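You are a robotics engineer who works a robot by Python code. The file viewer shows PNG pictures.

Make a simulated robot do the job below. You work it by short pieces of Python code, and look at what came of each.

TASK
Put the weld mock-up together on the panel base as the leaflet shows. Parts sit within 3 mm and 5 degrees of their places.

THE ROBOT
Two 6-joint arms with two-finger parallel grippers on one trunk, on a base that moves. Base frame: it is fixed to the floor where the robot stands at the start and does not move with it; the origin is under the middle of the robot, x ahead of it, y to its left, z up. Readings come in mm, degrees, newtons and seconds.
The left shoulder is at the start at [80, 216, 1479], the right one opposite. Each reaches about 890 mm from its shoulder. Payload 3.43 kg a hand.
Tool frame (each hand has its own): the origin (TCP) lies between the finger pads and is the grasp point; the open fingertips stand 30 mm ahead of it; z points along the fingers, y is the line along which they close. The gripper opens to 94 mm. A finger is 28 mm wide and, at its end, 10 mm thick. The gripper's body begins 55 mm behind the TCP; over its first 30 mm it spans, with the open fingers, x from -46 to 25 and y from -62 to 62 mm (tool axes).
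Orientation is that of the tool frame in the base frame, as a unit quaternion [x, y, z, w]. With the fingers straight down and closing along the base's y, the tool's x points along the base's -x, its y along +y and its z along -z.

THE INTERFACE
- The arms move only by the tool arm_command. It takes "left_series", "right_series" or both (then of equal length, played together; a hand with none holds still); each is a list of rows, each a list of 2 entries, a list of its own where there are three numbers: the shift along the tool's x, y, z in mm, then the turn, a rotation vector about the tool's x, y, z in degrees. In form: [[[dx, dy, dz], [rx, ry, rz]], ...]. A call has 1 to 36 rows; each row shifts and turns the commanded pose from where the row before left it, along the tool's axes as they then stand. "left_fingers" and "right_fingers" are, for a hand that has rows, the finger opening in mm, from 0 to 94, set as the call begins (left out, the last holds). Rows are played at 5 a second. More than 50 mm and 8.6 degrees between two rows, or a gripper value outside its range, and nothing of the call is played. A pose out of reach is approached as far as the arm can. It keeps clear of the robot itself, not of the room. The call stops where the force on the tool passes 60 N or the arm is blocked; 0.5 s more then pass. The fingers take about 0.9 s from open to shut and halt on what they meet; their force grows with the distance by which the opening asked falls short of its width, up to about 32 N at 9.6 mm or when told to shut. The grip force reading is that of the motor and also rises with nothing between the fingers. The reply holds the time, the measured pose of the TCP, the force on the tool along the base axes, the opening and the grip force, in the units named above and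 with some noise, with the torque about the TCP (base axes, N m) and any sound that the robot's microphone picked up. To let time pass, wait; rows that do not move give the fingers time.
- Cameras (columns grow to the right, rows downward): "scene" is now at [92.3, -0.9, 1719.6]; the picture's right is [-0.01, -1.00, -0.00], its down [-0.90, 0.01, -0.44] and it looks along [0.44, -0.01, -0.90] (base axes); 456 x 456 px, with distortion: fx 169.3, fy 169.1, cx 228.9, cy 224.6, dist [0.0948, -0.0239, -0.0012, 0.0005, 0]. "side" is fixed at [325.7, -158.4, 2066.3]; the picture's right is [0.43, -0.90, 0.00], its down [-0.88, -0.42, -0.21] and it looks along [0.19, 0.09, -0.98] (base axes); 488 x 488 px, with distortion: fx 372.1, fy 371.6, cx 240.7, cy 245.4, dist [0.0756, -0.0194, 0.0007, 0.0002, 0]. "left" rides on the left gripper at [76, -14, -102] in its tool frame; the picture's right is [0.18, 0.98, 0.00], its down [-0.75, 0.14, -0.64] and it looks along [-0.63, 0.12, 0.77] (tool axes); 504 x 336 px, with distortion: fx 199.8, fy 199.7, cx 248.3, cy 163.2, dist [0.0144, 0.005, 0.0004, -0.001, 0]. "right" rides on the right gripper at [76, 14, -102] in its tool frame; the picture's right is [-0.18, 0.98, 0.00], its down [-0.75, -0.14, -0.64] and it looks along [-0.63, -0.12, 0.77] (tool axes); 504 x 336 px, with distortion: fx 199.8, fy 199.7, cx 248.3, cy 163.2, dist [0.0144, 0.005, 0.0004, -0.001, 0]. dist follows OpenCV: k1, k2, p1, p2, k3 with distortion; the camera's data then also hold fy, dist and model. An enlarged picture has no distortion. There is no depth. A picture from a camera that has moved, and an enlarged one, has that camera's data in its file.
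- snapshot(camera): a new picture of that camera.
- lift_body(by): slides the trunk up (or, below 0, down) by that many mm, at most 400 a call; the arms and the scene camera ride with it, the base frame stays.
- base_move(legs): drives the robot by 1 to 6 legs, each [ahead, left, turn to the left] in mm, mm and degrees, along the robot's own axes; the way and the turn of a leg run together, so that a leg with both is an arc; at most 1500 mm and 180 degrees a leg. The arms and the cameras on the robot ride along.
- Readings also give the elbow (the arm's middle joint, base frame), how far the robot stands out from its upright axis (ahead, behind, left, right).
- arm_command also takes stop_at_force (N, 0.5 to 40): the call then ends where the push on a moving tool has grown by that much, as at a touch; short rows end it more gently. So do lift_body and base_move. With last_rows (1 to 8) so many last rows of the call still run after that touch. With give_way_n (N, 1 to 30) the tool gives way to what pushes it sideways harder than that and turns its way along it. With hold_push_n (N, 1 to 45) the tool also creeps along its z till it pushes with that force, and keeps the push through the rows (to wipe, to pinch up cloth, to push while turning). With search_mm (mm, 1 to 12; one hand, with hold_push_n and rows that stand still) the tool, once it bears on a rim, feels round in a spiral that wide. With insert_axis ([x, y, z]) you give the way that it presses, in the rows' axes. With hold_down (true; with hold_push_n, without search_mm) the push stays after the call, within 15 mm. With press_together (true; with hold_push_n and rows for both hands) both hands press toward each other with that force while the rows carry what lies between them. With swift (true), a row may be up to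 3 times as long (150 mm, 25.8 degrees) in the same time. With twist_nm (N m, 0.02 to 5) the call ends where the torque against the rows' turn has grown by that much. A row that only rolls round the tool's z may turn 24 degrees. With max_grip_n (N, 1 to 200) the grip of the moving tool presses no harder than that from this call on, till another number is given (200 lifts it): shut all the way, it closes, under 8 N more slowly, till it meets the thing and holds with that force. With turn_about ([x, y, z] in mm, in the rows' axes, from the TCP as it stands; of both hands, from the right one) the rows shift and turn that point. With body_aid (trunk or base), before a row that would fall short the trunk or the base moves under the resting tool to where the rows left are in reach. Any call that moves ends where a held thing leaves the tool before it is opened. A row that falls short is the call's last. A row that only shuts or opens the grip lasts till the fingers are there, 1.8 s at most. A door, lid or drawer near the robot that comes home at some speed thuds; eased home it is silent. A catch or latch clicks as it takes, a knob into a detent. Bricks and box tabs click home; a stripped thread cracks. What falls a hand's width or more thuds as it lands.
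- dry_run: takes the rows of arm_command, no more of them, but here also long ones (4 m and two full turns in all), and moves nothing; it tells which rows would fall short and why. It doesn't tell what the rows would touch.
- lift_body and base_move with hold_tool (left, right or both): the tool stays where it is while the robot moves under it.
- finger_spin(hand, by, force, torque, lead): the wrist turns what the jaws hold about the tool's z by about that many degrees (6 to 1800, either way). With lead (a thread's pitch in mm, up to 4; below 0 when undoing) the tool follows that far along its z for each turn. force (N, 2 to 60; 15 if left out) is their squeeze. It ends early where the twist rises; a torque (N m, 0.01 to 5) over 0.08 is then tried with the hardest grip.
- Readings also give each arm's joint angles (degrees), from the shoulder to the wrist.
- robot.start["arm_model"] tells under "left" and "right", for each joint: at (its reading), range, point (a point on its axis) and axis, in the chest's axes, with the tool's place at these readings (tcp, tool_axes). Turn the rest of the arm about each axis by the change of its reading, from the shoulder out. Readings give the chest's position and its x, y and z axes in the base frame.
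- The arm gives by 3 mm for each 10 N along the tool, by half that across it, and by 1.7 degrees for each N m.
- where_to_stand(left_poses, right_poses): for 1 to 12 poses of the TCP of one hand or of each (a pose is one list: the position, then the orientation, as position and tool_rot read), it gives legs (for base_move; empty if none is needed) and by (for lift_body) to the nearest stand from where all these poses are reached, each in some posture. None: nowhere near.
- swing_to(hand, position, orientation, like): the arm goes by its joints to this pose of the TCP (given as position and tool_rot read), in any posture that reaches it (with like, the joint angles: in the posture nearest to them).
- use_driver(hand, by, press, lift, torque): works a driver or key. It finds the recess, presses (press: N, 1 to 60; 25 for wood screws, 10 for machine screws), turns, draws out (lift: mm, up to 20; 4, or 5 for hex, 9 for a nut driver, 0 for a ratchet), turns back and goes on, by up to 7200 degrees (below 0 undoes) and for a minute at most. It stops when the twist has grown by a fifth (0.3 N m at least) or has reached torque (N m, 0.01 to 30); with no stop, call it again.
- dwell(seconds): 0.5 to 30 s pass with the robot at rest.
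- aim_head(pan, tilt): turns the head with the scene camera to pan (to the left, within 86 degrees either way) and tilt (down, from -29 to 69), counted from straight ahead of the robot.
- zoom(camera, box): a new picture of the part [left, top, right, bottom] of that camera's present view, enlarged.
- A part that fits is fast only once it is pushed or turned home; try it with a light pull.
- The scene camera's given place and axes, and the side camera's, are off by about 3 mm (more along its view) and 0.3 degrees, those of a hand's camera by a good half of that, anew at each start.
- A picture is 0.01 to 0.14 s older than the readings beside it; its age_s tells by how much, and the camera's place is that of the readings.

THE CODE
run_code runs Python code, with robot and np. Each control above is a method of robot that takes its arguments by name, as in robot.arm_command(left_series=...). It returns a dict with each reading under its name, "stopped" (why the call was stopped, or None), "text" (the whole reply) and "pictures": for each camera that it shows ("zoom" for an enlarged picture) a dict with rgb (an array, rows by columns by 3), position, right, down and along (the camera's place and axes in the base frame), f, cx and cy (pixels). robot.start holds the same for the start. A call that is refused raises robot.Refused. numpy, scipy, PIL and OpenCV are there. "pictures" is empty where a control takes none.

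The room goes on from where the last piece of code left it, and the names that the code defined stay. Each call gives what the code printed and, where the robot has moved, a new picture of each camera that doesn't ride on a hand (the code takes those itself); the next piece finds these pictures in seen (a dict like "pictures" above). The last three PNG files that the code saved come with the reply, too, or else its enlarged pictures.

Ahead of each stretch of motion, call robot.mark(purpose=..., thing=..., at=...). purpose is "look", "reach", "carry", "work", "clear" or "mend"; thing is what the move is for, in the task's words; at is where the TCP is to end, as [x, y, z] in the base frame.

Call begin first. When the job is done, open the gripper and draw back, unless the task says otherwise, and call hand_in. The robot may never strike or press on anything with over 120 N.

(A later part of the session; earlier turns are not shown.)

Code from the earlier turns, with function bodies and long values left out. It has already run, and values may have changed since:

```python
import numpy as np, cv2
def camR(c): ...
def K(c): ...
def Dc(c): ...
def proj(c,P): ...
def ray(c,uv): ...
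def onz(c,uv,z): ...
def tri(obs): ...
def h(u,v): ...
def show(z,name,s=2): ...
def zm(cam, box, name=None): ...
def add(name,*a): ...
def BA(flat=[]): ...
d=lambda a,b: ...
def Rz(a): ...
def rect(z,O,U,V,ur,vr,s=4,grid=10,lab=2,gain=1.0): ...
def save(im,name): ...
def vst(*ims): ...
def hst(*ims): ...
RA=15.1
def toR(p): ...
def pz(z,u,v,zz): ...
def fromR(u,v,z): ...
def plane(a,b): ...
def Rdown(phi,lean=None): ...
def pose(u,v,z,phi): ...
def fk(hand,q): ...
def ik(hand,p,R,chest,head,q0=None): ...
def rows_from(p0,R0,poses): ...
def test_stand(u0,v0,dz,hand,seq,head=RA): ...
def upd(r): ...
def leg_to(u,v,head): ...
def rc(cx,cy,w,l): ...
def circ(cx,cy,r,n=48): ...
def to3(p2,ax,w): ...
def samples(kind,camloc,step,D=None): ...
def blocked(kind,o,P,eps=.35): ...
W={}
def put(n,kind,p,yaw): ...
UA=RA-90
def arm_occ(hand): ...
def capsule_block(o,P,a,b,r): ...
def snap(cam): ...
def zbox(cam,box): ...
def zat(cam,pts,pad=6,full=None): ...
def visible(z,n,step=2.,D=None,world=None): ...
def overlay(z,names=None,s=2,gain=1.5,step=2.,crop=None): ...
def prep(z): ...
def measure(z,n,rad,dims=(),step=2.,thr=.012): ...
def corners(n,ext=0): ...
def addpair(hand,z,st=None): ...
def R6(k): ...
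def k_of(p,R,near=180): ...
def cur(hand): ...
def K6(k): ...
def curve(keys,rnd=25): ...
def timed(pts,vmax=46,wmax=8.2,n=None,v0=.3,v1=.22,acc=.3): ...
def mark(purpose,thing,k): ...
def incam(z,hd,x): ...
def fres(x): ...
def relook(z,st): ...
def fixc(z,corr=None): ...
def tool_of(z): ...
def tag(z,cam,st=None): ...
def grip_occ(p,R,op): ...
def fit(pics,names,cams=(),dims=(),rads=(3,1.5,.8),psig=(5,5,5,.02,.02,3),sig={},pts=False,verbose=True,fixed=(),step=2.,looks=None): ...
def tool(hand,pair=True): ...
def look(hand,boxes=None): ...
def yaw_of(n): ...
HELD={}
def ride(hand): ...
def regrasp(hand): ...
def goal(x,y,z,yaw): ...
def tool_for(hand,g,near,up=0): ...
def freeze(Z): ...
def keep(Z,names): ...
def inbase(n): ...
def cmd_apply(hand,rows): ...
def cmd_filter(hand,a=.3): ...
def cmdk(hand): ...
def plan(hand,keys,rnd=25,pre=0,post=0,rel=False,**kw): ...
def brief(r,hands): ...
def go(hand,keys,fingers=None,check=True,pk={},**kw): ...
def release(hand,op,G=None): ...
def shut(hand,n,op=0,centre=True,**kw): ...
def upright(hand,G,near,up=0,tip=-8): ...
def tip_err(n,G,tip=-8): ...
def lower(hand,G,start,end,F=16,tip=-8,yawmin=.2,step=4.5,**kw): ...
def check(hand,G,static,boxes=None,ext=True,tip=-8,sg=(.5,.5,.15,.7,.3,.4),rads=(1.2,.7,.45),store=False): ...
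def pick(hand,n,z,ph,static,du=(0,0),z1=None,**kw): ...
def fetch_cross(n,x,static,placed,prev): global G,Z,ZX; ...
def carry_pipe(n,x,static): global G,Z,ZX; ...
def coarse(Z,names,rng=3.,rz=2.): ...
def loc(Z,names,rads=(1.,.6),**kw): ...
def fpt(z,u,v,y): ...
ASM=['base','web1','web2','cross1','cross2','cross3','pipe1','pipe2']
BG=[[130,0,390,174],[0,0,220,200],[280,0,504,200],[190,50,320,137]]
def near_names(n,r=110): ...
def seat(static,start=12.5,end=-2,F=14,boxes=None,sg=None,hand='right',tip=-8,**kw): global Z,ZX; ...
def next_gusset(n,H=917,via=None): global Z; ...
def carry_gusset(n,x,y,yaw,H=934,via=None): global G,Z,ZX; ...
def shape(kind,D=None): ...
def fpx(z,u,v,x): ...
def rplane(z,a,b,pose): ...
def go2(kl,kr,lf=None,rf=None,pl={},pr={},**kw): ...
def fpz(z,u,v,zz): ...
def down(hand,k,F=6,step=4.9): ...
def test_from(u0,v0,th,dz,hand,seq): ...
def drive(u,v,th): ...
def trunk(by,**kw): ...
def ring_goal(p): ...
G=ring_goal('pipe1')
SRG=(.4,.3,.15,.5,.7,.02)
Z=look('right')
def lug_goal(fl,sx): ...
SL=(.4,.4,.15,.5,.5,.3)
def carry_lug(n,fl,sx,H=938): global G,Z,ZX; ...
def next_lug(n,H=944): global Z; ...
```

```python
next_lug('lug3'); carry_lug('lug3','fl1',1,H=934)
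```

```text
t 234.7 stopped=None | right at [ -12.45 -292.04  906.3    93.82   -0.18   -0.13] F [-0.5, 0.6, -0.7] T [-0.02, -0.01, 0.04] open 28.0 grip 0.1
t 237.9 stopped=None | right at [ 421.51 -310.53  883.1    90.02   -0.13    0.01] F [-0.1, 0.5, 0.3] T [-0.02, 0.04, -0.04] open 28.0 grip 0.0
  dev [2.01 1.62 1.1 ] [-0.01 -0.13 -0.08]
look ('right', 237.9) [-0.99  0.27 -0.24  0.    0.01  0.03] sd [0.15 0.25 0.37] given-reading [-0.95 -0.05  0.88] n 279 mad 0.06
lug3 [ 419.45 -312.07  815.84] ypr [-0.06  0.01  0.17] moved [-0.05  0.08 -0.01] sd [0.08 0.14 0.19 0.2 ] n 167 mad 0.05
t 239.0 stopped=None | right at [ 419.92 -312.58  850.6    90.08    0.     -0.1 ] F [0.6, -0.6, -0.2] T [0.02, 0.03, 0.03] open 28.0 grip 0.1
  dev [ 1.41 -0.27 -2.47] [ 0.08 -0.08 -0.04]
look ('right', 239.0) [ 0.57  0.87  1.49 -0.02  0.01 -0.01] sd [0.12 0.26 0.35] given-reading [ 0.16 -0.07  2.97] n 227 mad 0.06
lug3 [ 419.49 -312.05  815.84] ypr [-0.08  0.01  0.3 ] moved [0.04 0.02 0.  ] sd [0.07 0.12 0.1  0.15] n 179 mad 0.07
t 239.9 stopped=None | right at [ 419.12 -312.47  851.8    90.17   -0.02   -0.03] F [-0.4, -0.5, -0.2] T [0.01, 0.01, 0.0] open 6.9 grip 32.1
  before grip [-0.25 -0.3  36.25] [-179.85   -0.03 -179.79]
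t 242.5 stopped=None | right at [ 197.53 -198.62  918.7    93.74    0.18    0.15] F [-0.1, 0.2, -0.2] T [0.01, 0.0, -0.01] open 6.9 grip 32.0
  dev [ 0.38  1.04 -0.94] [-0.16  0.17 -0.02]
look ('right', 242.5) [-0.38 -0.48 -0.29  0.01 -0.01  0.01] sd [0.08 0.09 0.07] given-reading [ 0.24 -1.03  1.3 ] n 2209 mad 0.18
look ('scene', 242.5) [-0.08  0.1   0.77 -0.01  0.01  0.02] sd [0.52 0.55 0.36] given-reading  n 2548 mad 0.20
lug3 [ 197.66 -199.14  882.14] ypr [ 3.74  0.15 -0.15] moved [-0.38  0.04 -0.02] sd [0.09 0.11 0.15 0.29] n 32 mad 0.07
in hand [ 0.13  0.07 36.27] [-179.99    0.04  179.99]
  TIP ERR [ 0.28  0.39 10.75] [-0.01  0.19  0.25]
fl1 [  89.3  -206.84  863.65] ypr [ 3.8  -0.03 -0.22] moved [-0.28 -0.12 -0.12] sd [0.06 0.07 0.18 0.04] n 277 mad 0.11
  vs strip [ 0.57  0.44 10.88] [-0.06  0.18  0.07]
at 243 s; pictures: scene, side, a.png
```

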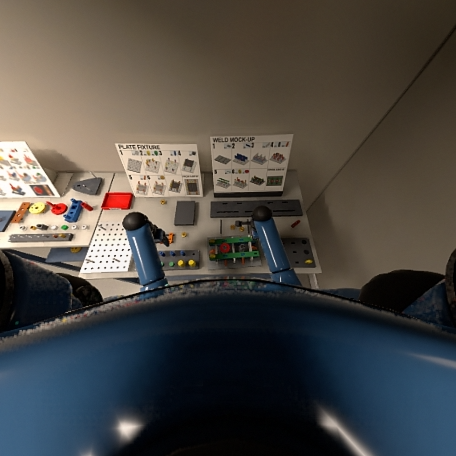

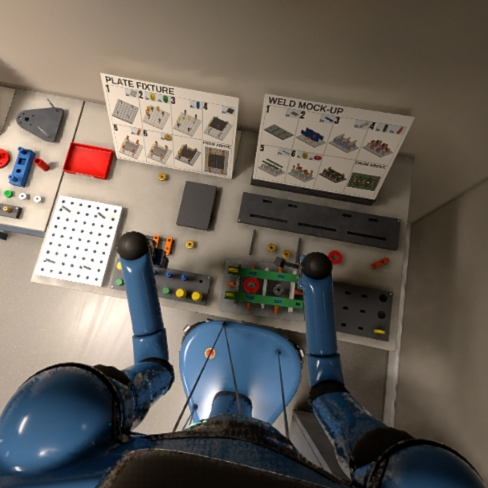

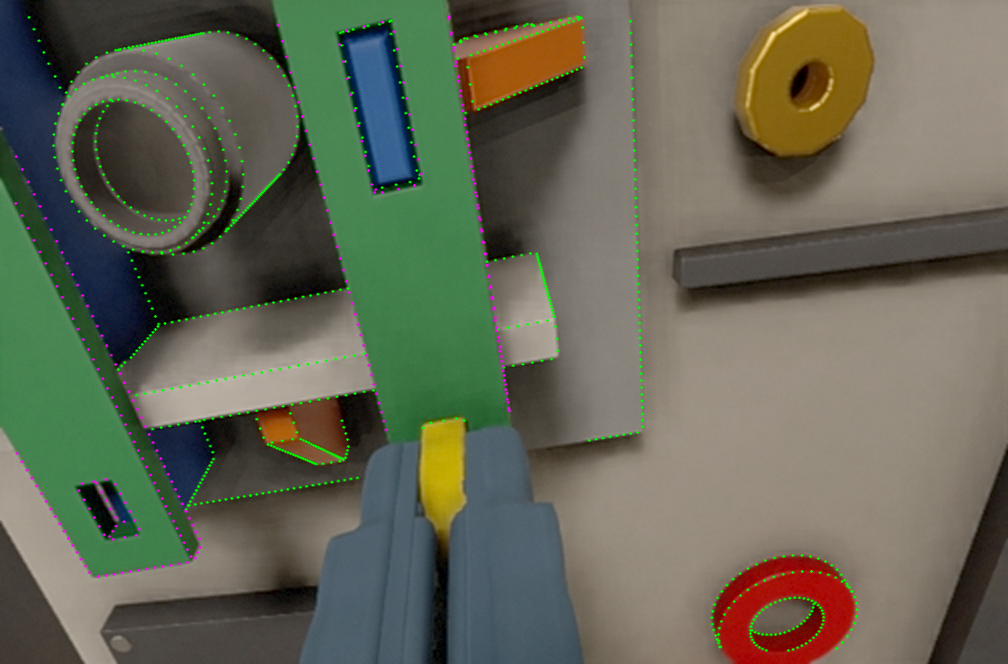

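```python
r=seat(ASM,start=9.7,end=-1.6,F=12,sg=SL,tip=-6,yawmin=1.2,step=4)
```

```text
t 243.6 stopped=None | right at [ 195.56 -200.57  908.7    93.69    0.08    0.14] F [0.1, -0.6, 6.0] T [-0.07, -0.02, 0.02] open 6.9 grip 31.8
  tip err by reading [-1.79 -0.83  1.16] [-0.12  0.08  0.07]
look ('right', 243.6) [ 0.92 -0.65 -0.72 -0.11  0.15  0.02] sd [0.08 0.08 0.06] given-reading [ 0.65 -1.51  0.63] n 2177 mad 0.19
look ('scene', 243.6) [ 0.01  0.07  0.89 -0.01  0.01  0.01] sd [0.53 0.56 0.37] given-reading  n 2486 mad 0.24
lug3 [ 196.5  -200.33  871.73] ypr [ 3.76  0.02 -0.31] moved [ 0.21 -0.34  0.02] sd [0.1  0.11 0.15 0.29] n 24 mad 0.07
in hand [-0.05 -0.29 36.26] [ 179.95    0.   -179.99]
  TIP ERR [-0.65 -0.65  0.46] [-0.05  0.05 -0.09]
at 244 s; pictures: scene, side, a.png
```

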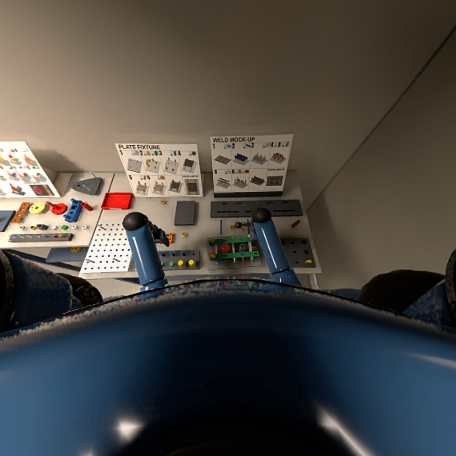

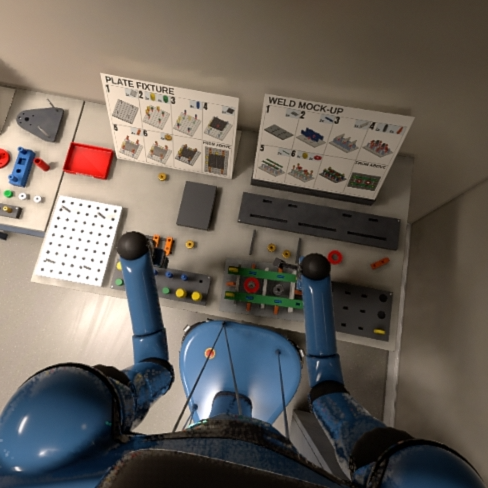

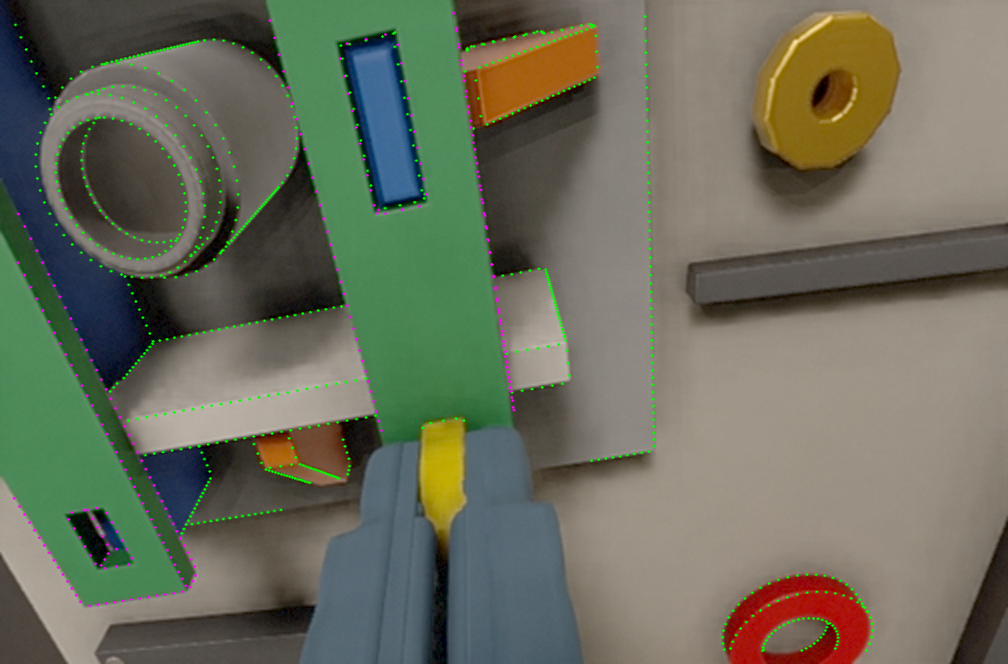

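```python
next_lug('lug4'); carry_lug('lug4','fl2',1,H=934)
```

```text
t 245.2 stopped=None | right at [ 195.58 -200.47  908.4    93.71    0.12    0.17] F [0.2, 0.0, 0.4] T [0.0, 0.01, 0.02] open 27.8 grip 0.2
t 247.8 stopped=None | right at [ 474.32 -313.28  883.3    90.2    -0.01    0.11] F [0.4, 0.7, -0.3] T [0.04, 0.02, -0.01] open 27.8 grip 0.1
  dev [-0.18 -1.18  1.3 ] [-0.11 -0.01  0.1 ]
look ('right', 247.8) [-0.11 -0.74 -0.42 -0.01  0.01 -0.  ] sd [0.15 0.32 0.57] given-reading [-0.65 -2.17 -0.56] n 151 mad 0.07
lug4 [ 474.46 -312.01  815.86] ypr [0.05 0.02 0.25] moved [-0.04  0.09  0.01] sd [0.08 0.14 0.19 0.2 ] n 160 mad 0.05
t 248.8 stopped=None | right at [ 474.96 -311.69  852.7    90.26   -0.08   -0.27] F [-0.5, -0.2, 0.9] T [0.0, -0.01, 0.01] open 27.8 grip 0.1
  dev [ 1.07 -0.85 -0.41] [ 0.18 -0.09  0.22]
look ('right', 248.8) [-0.15  0.67  0.06  0.    0.   -0.  ] sd [0.13 0.29 0.42] given-reading [-0.96 -0.4   0.14] n 171 mad 0.06
lug4 [ 474.48 -312.    815.86] ypr [0.05 0.02 0.31] moved [ 0.02  0.01 -0.  ] sd [0.07 0.11 0.1  0.16] n 172 mad 0.06
t 249.5 stopped=None | right at [ 475.03 -311.4   853.2    90.26   -0.1    -0.29] F [-0.6, -0.5, -0.2] T [-0.02, 0.0, 0.03] open 6.9 grip 31.9
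  before grip [-0.16 -0.51 36.9 ] [-179.79   -0.1  -179.96]
t 252.3 stopped=None | right at [ 200.95 -280.02  920.     93.76    0.02   -0.  ] F [-0.8, 0.6, 0.4] T [-0.02, 0.0, -0.01] open 6.9 grip 31.9
  dev [-0.29 -0.98 -0.02] [-0.    0.02  0.09]
look ('right', 252.3) [ 1.81 -0.01  0.69 -0.07  0.23 -0.06] sd [0.08 0.09 0.07] given-reading [ 0.42 -1.61  1.77] n 2081 mad 0.23
look ('scene', 252.3) [-0.15  0.11  0.68 -0.01  0.    0.02] sd [0.54 0.56 0.38] given-reading  n 1907 mad 0.21
lug4 [ 201.54 -279.    883.8 ] ypr [ 3.84  0.12 -0.5 ] moved [-0.04 -0.58  0.01] sd [0.09 0.11 0.15 0.26] n 64 mad 0.08
in hand [-0.08 -0.58 36.89] [179.87  -0.09 179.74]
  TIP ERR [ 0.14 -0.07 12.69] [ 0.16  0.09 -0.33]
fl2 [  93.66 -286.    863.61] ypr [ 3.68  0.03 -0.12] moved [ 0.1  -0.03 -0.  ] sd [0.06 0.07 0.18 0.04] n 271 mad 0.06
  vs strip [ 0.03 -0.03 12.7 ] [ 0.16  0.09 -0.38]
at 252 s; pictures: scene, side, a.png
```

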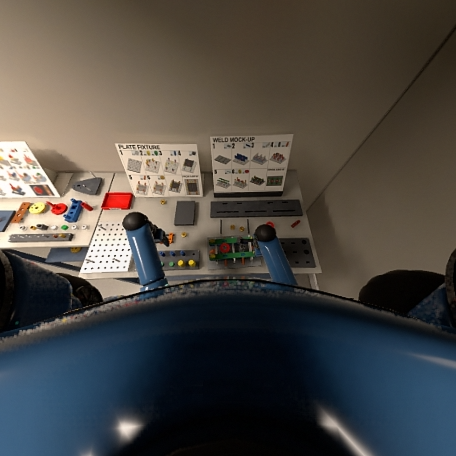

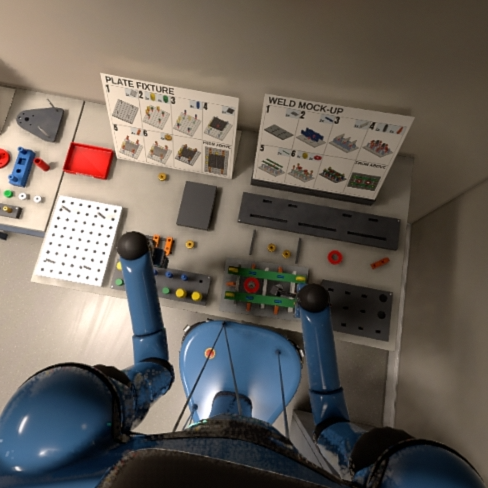

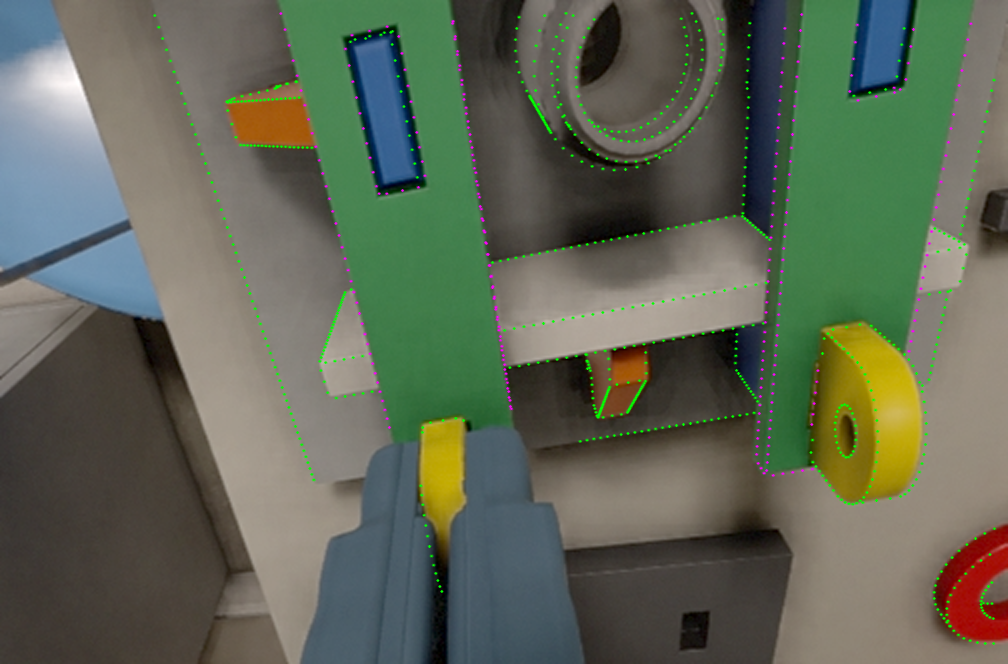

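```python
HELD['right'][1][1]=-.05; ride('right'); print(tip_err('lug4',G,-6))
r=seat(ASM,start=10.5,end=-1.6,F=12,sg=(.4,.1,.15,.3,.5,.2),tip=-6,yawmin=1.2,step=4.1)
```

```text
(array([ 0.03,  0.5 , 12.7 ]), array([ 0.16,  0.09, -0.38]))
t 253.4 stopped=None | right at [ 200.3  -279.32  907.7    93.8     0.09   -0.11] F [-0.4, -0.9, 4.8] T [-0.06, 0.01, 0.03] open 6.9 grip 31.7
  tip err by reading [-1.19 -0.19 -0.3 ] [ 0.25  0.15 -0.03]
look ('right', 253.4) [ 1.28 -0.42  0.99 -0.05  0.26 -0.06] sd [0.07 0.08 0.06] given-reading [ 0.81 -0.73  1.86] n 2042 mad 0.23
look ('scene', 253.4) [-0.02 -0.1   0.19  0.    0.    0.02] sd [0.55 0.56 0.38] given-reading  n 1888 mad 0.22
lug4 [ 201.02 -278.37  871.8 ] ypr [ 3.89  0.22 -0.41] moved [-0.04 -0.02  0.  ] sd [0.1  0.1  0.15 0.2 ] n 19 mad 0.06
in hand [-0.04 -0.07 36.89] [179.85  -0.09 179.75]
  TIP ERR [-0.45  0.67  0.7 ] [ 0.21  0.19 -0.29]
at 253 s; pictures: scene, side, a.png
```

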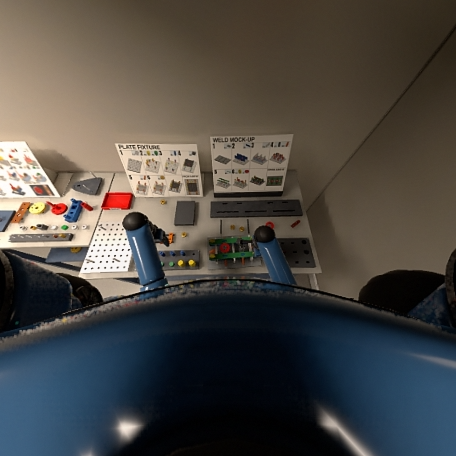

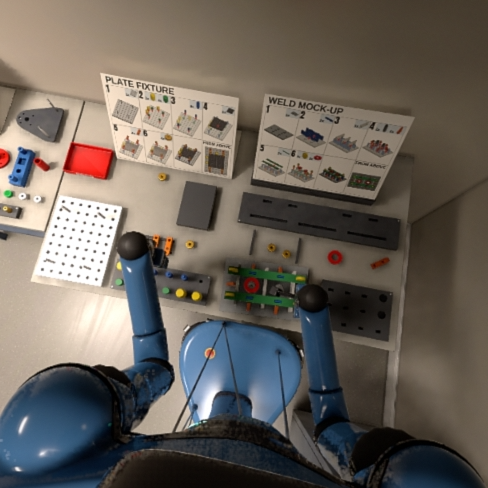

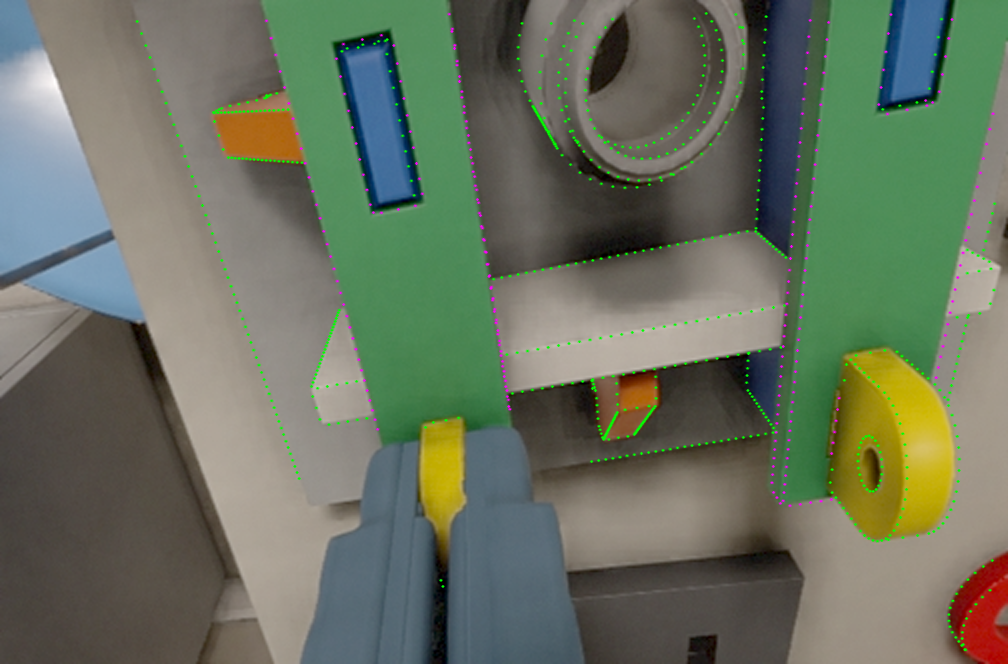

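```python
mark('clear','yellow lug',cur('right')); ASM.append(release('right',28,(G[0]+[0,0,.4],G[1])))
u,v,zz=toR(W['ring1']['p']); k0=cmdk('right'); up=k0.copy(); up[2]=948
mark('reach','red ring',(u,v,833))
go('right',[up,(u-10,v-15,925,93.5),(u,v,858,93.5)],fingers=62,pk=dict(rnd=[12,40]))
W['ring1']=dict(W['ring1'],R=Rz(RA+93.5))
Z=look('right'); fit(Z,['ring1'],rads=(3,1.5,.8,.5),psig=(3,3,1,.02,.02,.02)); print(cur('right'))
ZX=[zat('side',corners('base')),zat('scene',corners('base'))]; keep(ZX,list(ASM))
save(overlay(Z[0],['ring1']),'a.png'); save(overlay(ZX[0],gain=1.6),'b.png')
```

```text
t 254.6 stopped=None | right at [ 200.19 -278.98  907.4    93.8     0.08   -0.01] F [-0.1, -0.8, 0.2] T [0.01, 0.01, -0.03] open 27.8 grip 0.0
t 257.2 stopped=None | right at [310.06 -95.57 856.4   93.29   0.06   0.05] F [0.3, -0.5, 1.0] T [0.04, -0.02, 0.0] open 61.9 grip 0.2
  dev [ 0.51 -1.75 -1.6 ] [-0.06  0.06 -0.21]
ring1 [310.07 -95.15 798.07] ypr [-176.5    0.    -0. ] moved [ 0.52 -1.32 -1.61] sd [0.06 0.14 0.28 0.01] n 380 mad 0.10
[310.06 -95.57 856.4   93.29   0.06   0.05]
at 257 s; pictures: scene, side, a.png, b.png
```

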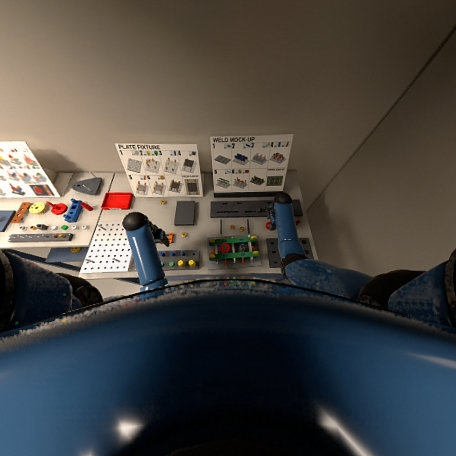

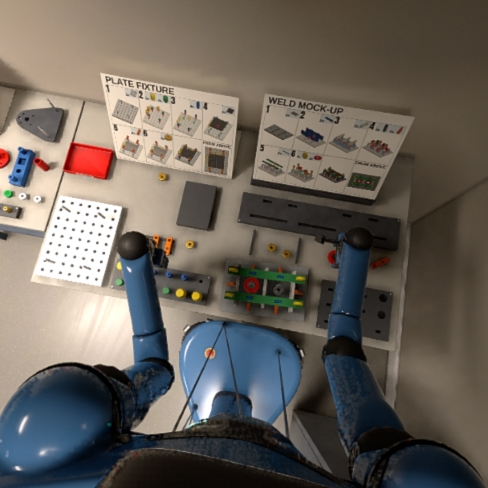

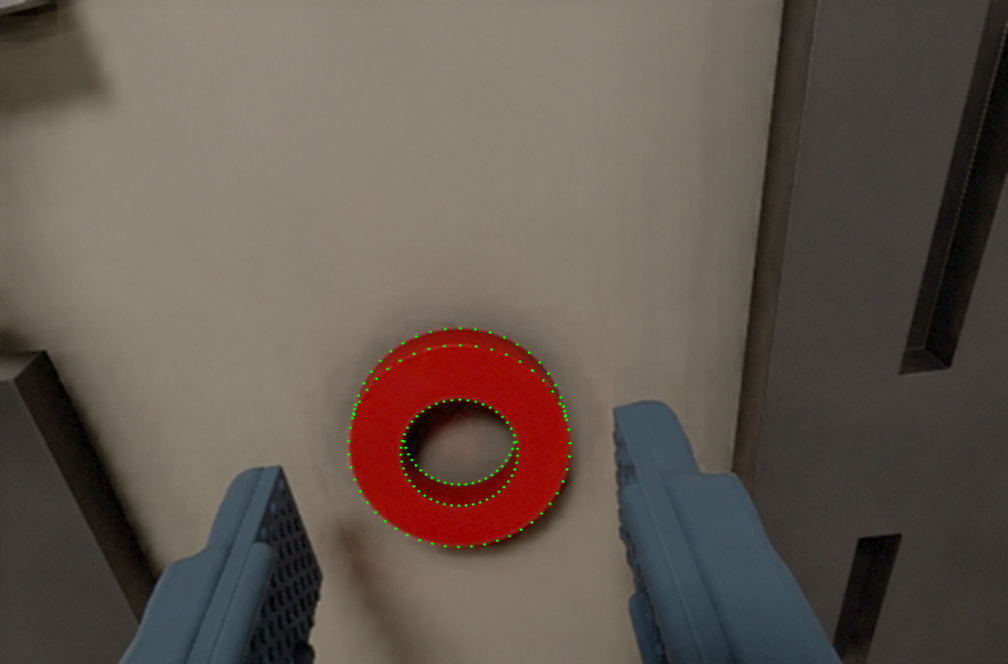

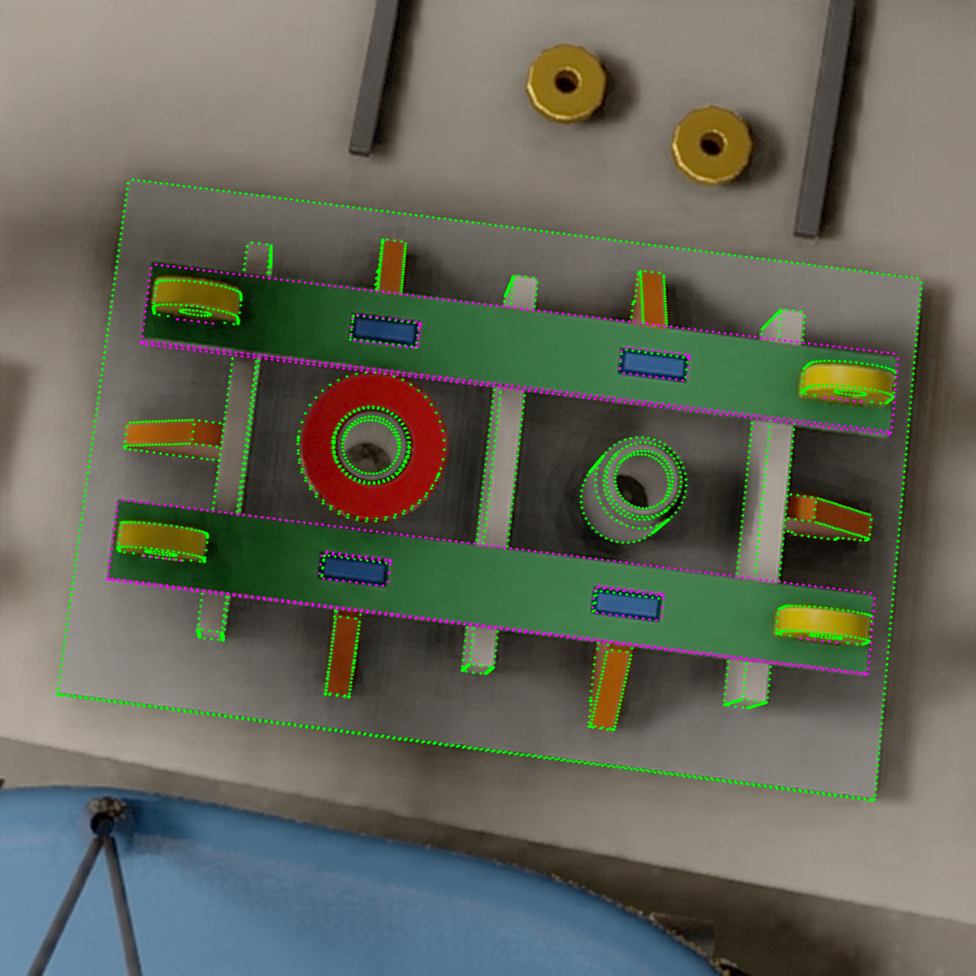

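```python
u,v,zz=toR(W['ring1']['p']); k=cur('right')
r=down('right',(u,v,831.2,k[3],k[4],k[5]))
Z=look('right'); fit(Z,['ring1'],rads=(3,1.5,.8,.5),psig=(2,2,2,.02,.02,.02)); print(cur('right'))
shut('right','ring1')
Z=look('right'); fit(Z,['ring1'],rads=(1.5,.8,.5),psig=(1,.7,.3,.5,.5,.02)); regrasp('right')
g=ring_goal('pipe2'); G=(g[0],W['base']['R']@Rz(180)); kh=upright('right',G,93,up=14.5,tip=0); k0=cmdk('right'); print(kh)
mark('carry','red ring',upright('right',G,93,tip=0))
up=k0.copy(); up[2]=948; mid=kh.copy(); mid[2]=950
go('right',[up,mid,kh],pk=dict(rnd=[50,14],v0=.15,acc=.25))
Z,ZX=check('right',G,ASM,BG,tip=0,sg=SRG)
save(overlay(Z[0],gain=1.6),'a.png')
```

```text
t 258.7 stopped=None | right at [309.5  -93.45 833.5   93.3    0.09   0.04] F [-0.1, 0.0, -0.3] T [-0.01, 0.0, 0.0] open 61.9 grip 0.1
ring1 [309.6  -93.98 799.17] ypr [-176.5    0.    -0. ] moved [-0.47  1.16  1.09] sd [0.05 0.13 0.23 0.01] n 386 mad 0.10
[309.5  -93.45 833.5   93.3    0.09   0.04]
t 259.9 stopped=None | right at [309.49 -93.86 833.4   93.3    0.08   0.07] F [0.5, -0.2, 0.0] T [0.01, 0.04, -0.01] open 46.6 grip 32.0
  before grip [-0.13 -0.51 34.33] [ -0.2   -0.09 179.96]
ring1 [309.72 -94.05 799.27] ypr [-176.7     0.35    0.16] moved [ 0.16 -0.15  0.2 ] sd [0.06 0.14 0.21 0.01] n 359 mad 0.10
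in hand [-0.28 -0.15 34.13] [  -0.     -0.43 -179.91]
[ 135.92 -243.36  919.76   93.48    0.      0.  ]
t 262.7 stopped=None | right at [ 134.52 -242.52  919.9    93.27    0.01    0.23] F [0.1, -0.4, 0.2] T [-0.03, 0.01, -0.01] open 46.6 grip 32.3
  dev [-1.4   0.84  0.14] [-0.23 -0.   -0.21]
look ('right', 262.7) [ 0.4  -0.34 -0.2  -0.01  0.16  0.01] sd [0.09 0.09 0.06] given-reading [-0.93 -1.05  1.44] n 2301 mad 0.21
look ('scene', 262.7) [ 0.16 -0.2   0.08  0.    0.01  0.03] sd [0.56 0.57 0.44] given-reading  n 1584 mad 0.23
ring1 [ 135.04 -242.89  885.74] ypr [-176.72    0.51    0.74] moved [-0.18 -0.3   0.17] sd [0.05 0.08 0.12 0.01] n 435 mad 0.12
in hand [-0.08 -0.45 33.97] [  -0.     -0.56 -179.65]
  TIP ERR [ 1.13 -0.65 14.62] [-0.2   0.52  0.65]
at 263 s; pictures: scene, side, a.png
```

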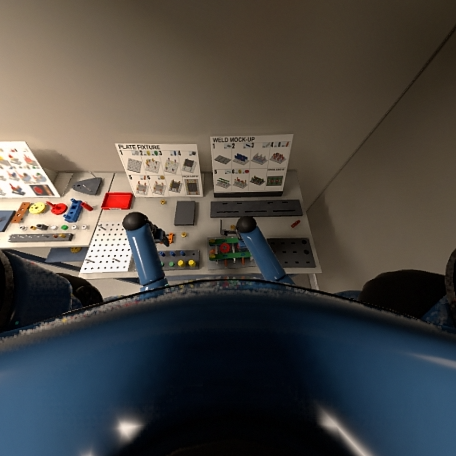

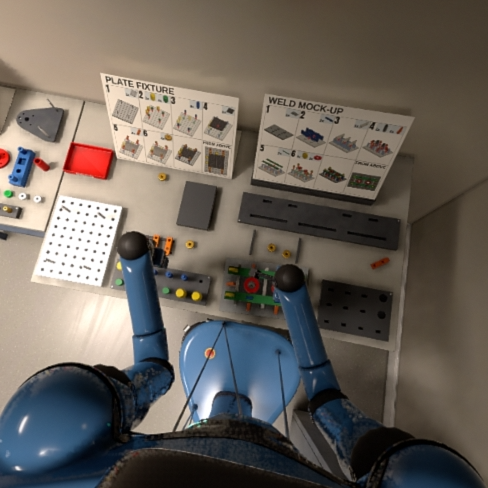

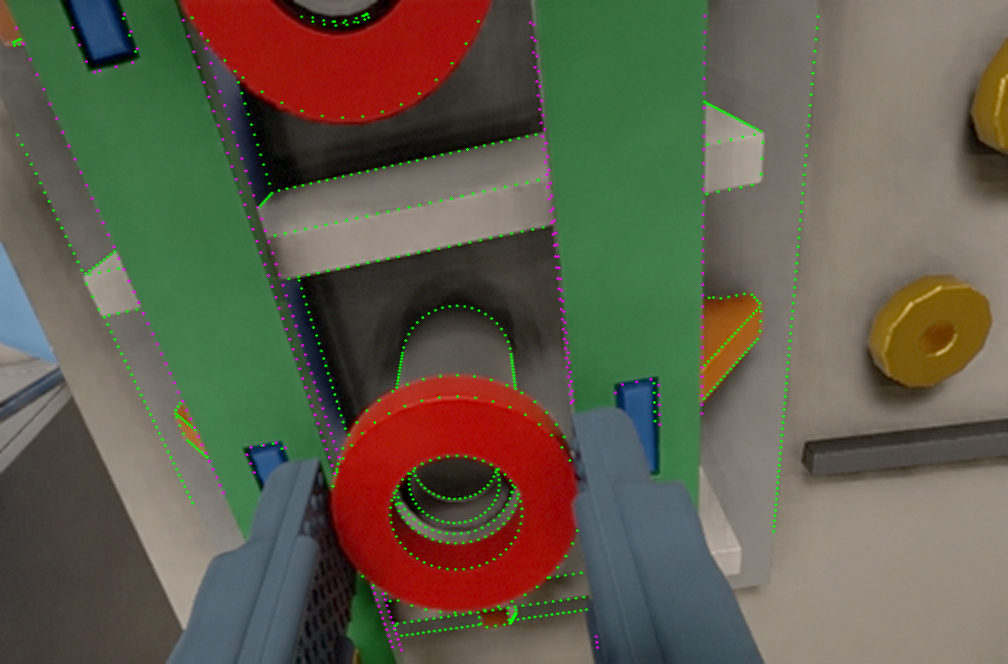

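```python
print(cur('right'), cmdk('right'))
keep(Z+ZX,list(ASM))
r=seat(ASM,start=12.3,end=-1.5,F=12,boxes=BG,sg=(.4,.3,.3,.7,2,.02),hand='right',tip=0,step=3.6)
```

```text
[ 134.95 -242.22  919.7    93.28    0.05    0.39] [ 135.5  -243.11  919.8    93.42    0.      0.07]
t 264.0 stopped=None | right at [ 136.53 -243.89  905.     93.23    0.17    0.05] F [-0.3, 0.6, 5.1] T [-0.05, 0.02, 0.07] open 46.6 grip 31.4
  tip err by reading [-0.28  0.89 -0.09] [-0.25  0.4   0.32]
look ('right', 264.0) [ 1.11 -0.14  0.16 -0.08  0.11  0.04] sd [0.08 0.08 0.05] given-reading [ 1.23 -1.19  1.99] n 2198 mad 0.19
look ('scene', 264.0) [ 0.18 -0.14 -0.01  0.    0.01  0.02] sd [0.55 0.57 0.45] given-reading  n 1517 mad 0.23
ring1 [ 137.03 -243.3   871.36] ypr [-176.73    0.2     0.59] moved [0.04 0.1  0.17] sd [0.06 0.11 0.17 0.01] n 368 mad 0.08
in hand [-0.12 -0.35 33.8 ] [   0.     -0.32 -179.59]
  TIP ERR [-0.84 -0.14  0.24] [-0.21  0.21  0.5 ]
at 264 s; pictures: scene, side, a.png
```

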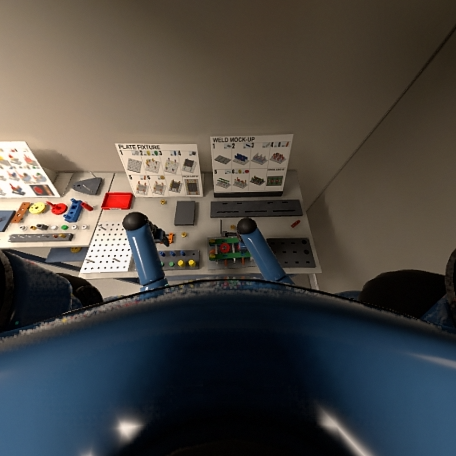

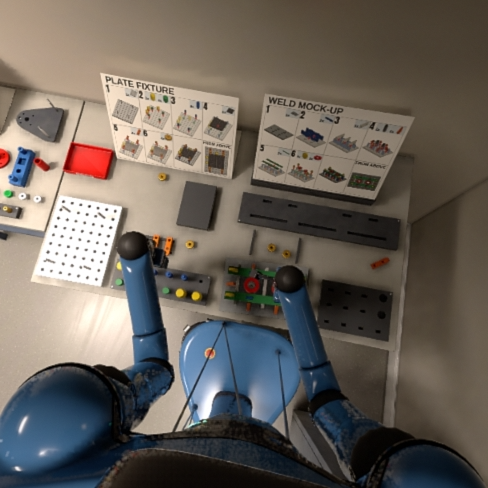

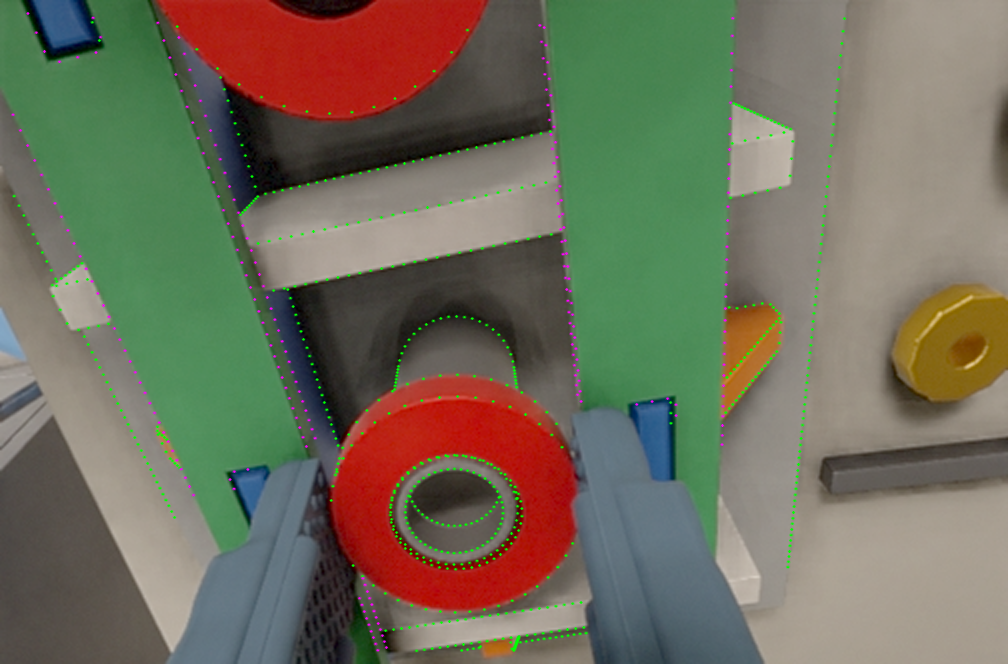

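```python
mark('clear','red ring',(330,-260,955))
ASM.append(release('right',60,G))
k0=cmdk('right')
r=go('right',[(k0[0],k0[1],955,k0[3]),(330,-260,955,k0[3])])
print(ASM)
```

```text
t 265.2 stopped=None | right at [ 136.52 -243.57  904.6    93.22    0.1     0.14] F [0.1, -0.1, 0.3] T [0.0, 0.01, -0.02] open 59.3 grip 0.1
t 267.2 stopped=None | right at [ 330.49 -261.32  954.8    93.31    0.23    0.21] F [0.0, -0.1, 0.3] T [-0.01, 0.05, -0.01] open 59.3 grip 0.0
  dev [ 0.49 -1.32 -0.2 ] [-0.22  0.22 -0.11]
['base', 'web1', 'web2', 'cross1', 'cross2', 'cross3', 'pipe1', 'pipe2', 'gus1', 'gus2', 'gus3', 'gus4', 'gus5', 'gus6', 'fl1', 'fl2', 'ring2', 'lug1', 'lug2', 'lug3', 'lug4', 'ring1']
at 267 s; pictures: scene, side
```

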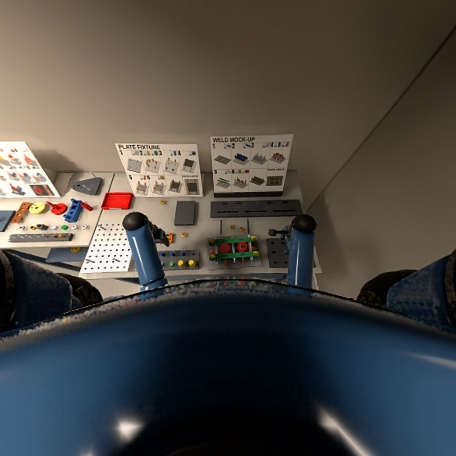

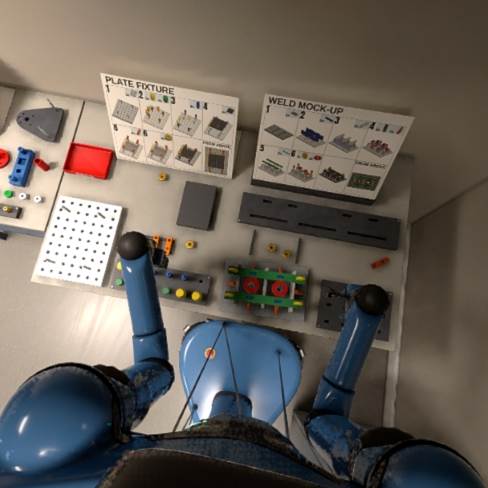

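```python
import inspect
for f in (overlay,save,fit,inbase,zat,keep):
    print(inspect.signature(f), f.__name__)
from PIL import Image
a=robot.zoom(camera='side',box=[215,245,320,330])['pictures']['zoom']
b=robot.zoom(camera='side',box=[245,90,420,210])['pictures']['zoom']
c=robot.zoom(camera='scene',box=[198,220,272,280])['pictures']['zoom']
Image.fromarray(a['rgb']).resize((a['rgb'].shape[1]*2,a['rgb'].shape[0]*2),Image.LANCZOS).save('v1.png')
Image.fromarray(b['rgb']).resize((b['rgb'].shape[1]*2,b['rgb'].shape[0]*2),Image.LANCZOS).save('v2.png')
Image.fromarray(c['rgb']).resize((c['rgb'].shape[1]*2,c['rgb'].shape[0]*2),Image.LANCZOS).save('v3.png')
for n in ASM[1:]:
    print(n, inbase(n))
```

```text
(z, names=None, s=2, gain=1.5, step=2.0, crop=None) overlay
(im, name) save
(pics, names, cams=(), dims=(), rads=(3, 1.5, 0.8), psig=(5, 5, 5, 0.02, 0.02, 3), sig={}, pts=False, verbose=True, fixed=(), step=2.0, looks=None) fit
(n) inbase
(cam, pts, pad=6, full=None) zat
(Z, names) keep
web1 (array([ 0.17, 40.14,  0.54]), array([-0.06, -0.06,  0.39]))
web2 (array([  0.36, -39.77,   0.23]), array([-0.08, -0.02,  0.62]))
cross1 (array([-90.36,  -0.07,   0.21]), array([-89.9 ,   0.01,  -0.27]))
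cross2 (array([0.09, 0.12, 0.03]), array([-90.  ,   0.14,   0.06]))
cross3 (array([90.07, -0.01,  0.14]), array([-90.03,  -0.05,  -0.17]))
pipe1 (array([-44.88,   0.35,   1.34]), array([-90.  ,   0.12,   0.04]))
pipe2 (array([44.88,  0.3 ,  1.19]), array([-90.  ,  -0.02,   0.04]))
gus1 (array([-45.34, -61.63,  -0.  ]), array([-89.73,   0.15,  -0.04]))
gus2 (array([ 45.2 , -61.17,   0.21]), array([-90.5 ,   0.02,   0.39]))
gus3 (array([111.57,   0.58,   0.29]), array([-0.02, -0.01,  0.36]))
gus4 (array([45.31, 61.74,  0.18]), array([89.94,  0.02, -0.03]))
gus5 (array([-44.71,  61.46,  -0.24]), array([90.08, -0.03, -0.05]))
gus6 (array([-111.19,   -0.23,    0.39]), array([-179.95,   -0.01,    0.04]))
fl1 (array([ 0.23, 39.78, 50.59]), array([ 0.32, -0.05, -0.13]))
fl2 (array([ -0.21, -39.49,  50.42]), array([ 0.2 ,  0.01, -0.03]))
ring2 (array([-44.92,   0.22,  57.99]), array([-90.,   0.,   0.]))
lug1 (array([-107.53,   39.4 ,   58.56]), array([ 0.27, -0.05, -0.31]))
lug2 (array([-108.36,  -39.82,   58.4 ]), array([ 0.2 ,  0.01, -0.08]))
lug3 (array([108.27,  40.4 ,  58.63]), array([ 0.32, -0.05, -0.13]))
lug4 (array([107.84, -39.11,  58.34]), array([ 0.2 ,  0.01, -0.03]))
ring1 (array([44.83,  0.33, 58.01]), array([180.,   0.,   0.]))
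at 267 s; pictures: v1.png, v2.png, v3.png
```

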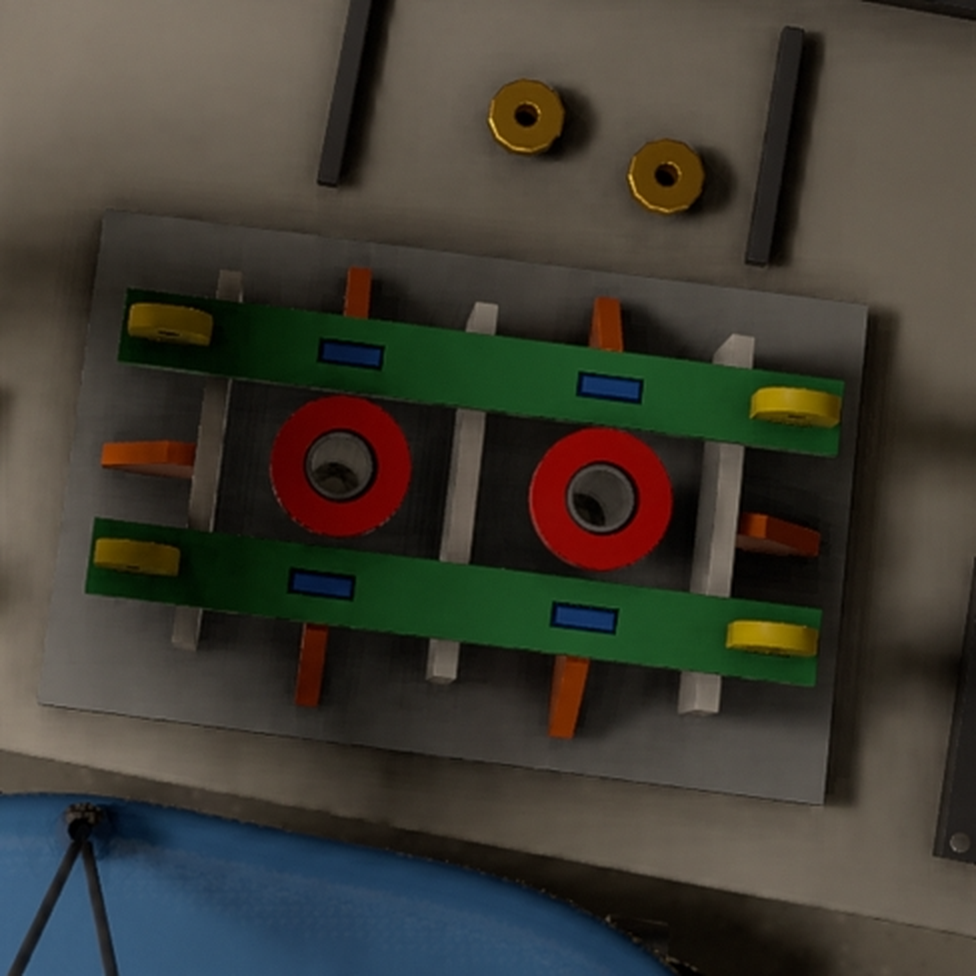

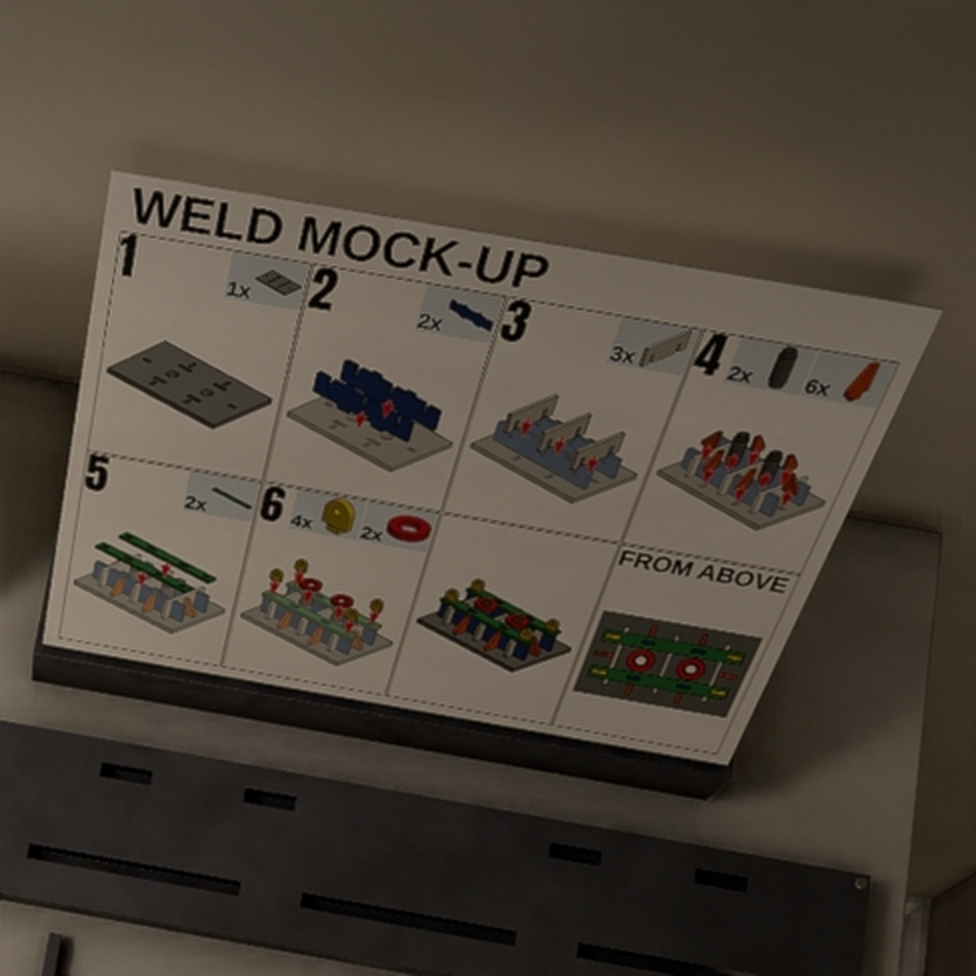

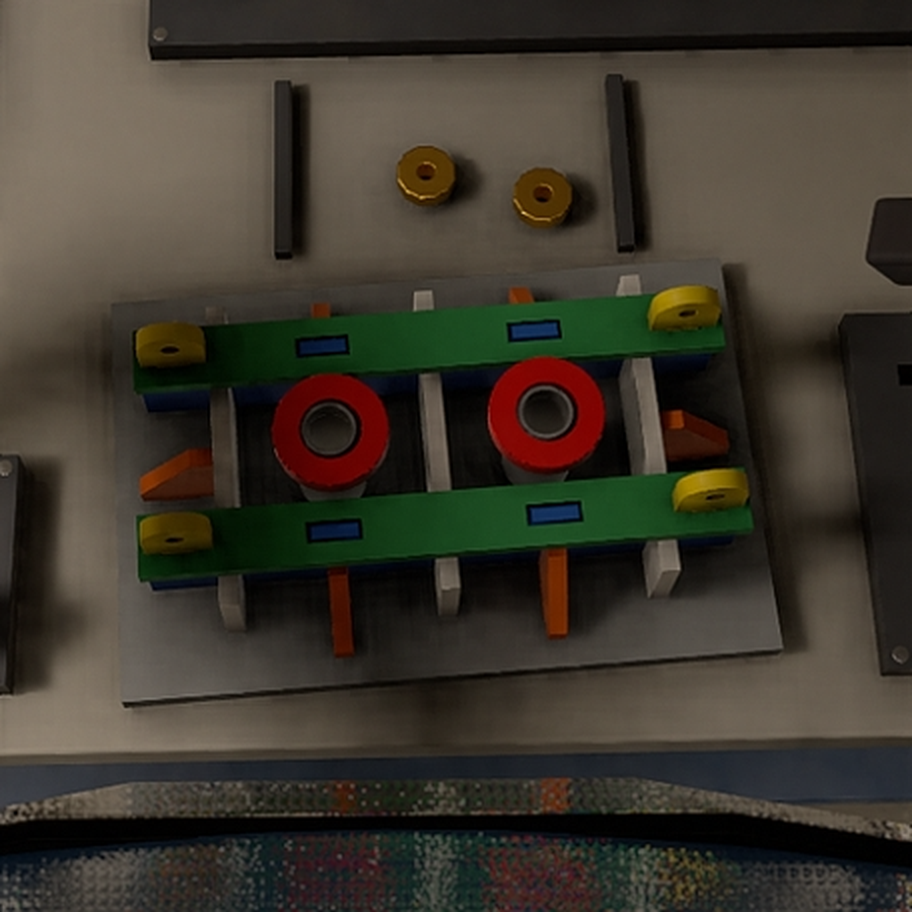

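```python
ZX=[zat('side',corners('base')),zat('scene',corners('base'))]
try:
    save(overlay(ZX[0],ASM),'a.png'); save(overlay(ZX[1],ASM),'b.png')
except Exception as e:
    print('ov',e)
s0=robot.start['pictures']['side']['rgb']
s1=robot.snapshot(camera='side')['pictures']['side']['rgb']
im=np.vstack([s0[50:360,0:440],s1[50:360,0:440]])
Image.fromarray(im).resize((880,1240),Image.LANCZOS).save('c.png')
print(cur('left'),cur('right'))
```

```text
[-258.58 -238.78  954.7   180.21   -0.02   -0.01] [ 330.49 -261.32  954.8    93.31    0.23    0.21]
at 267 s; pictures: a.png, b.png, c.png
```

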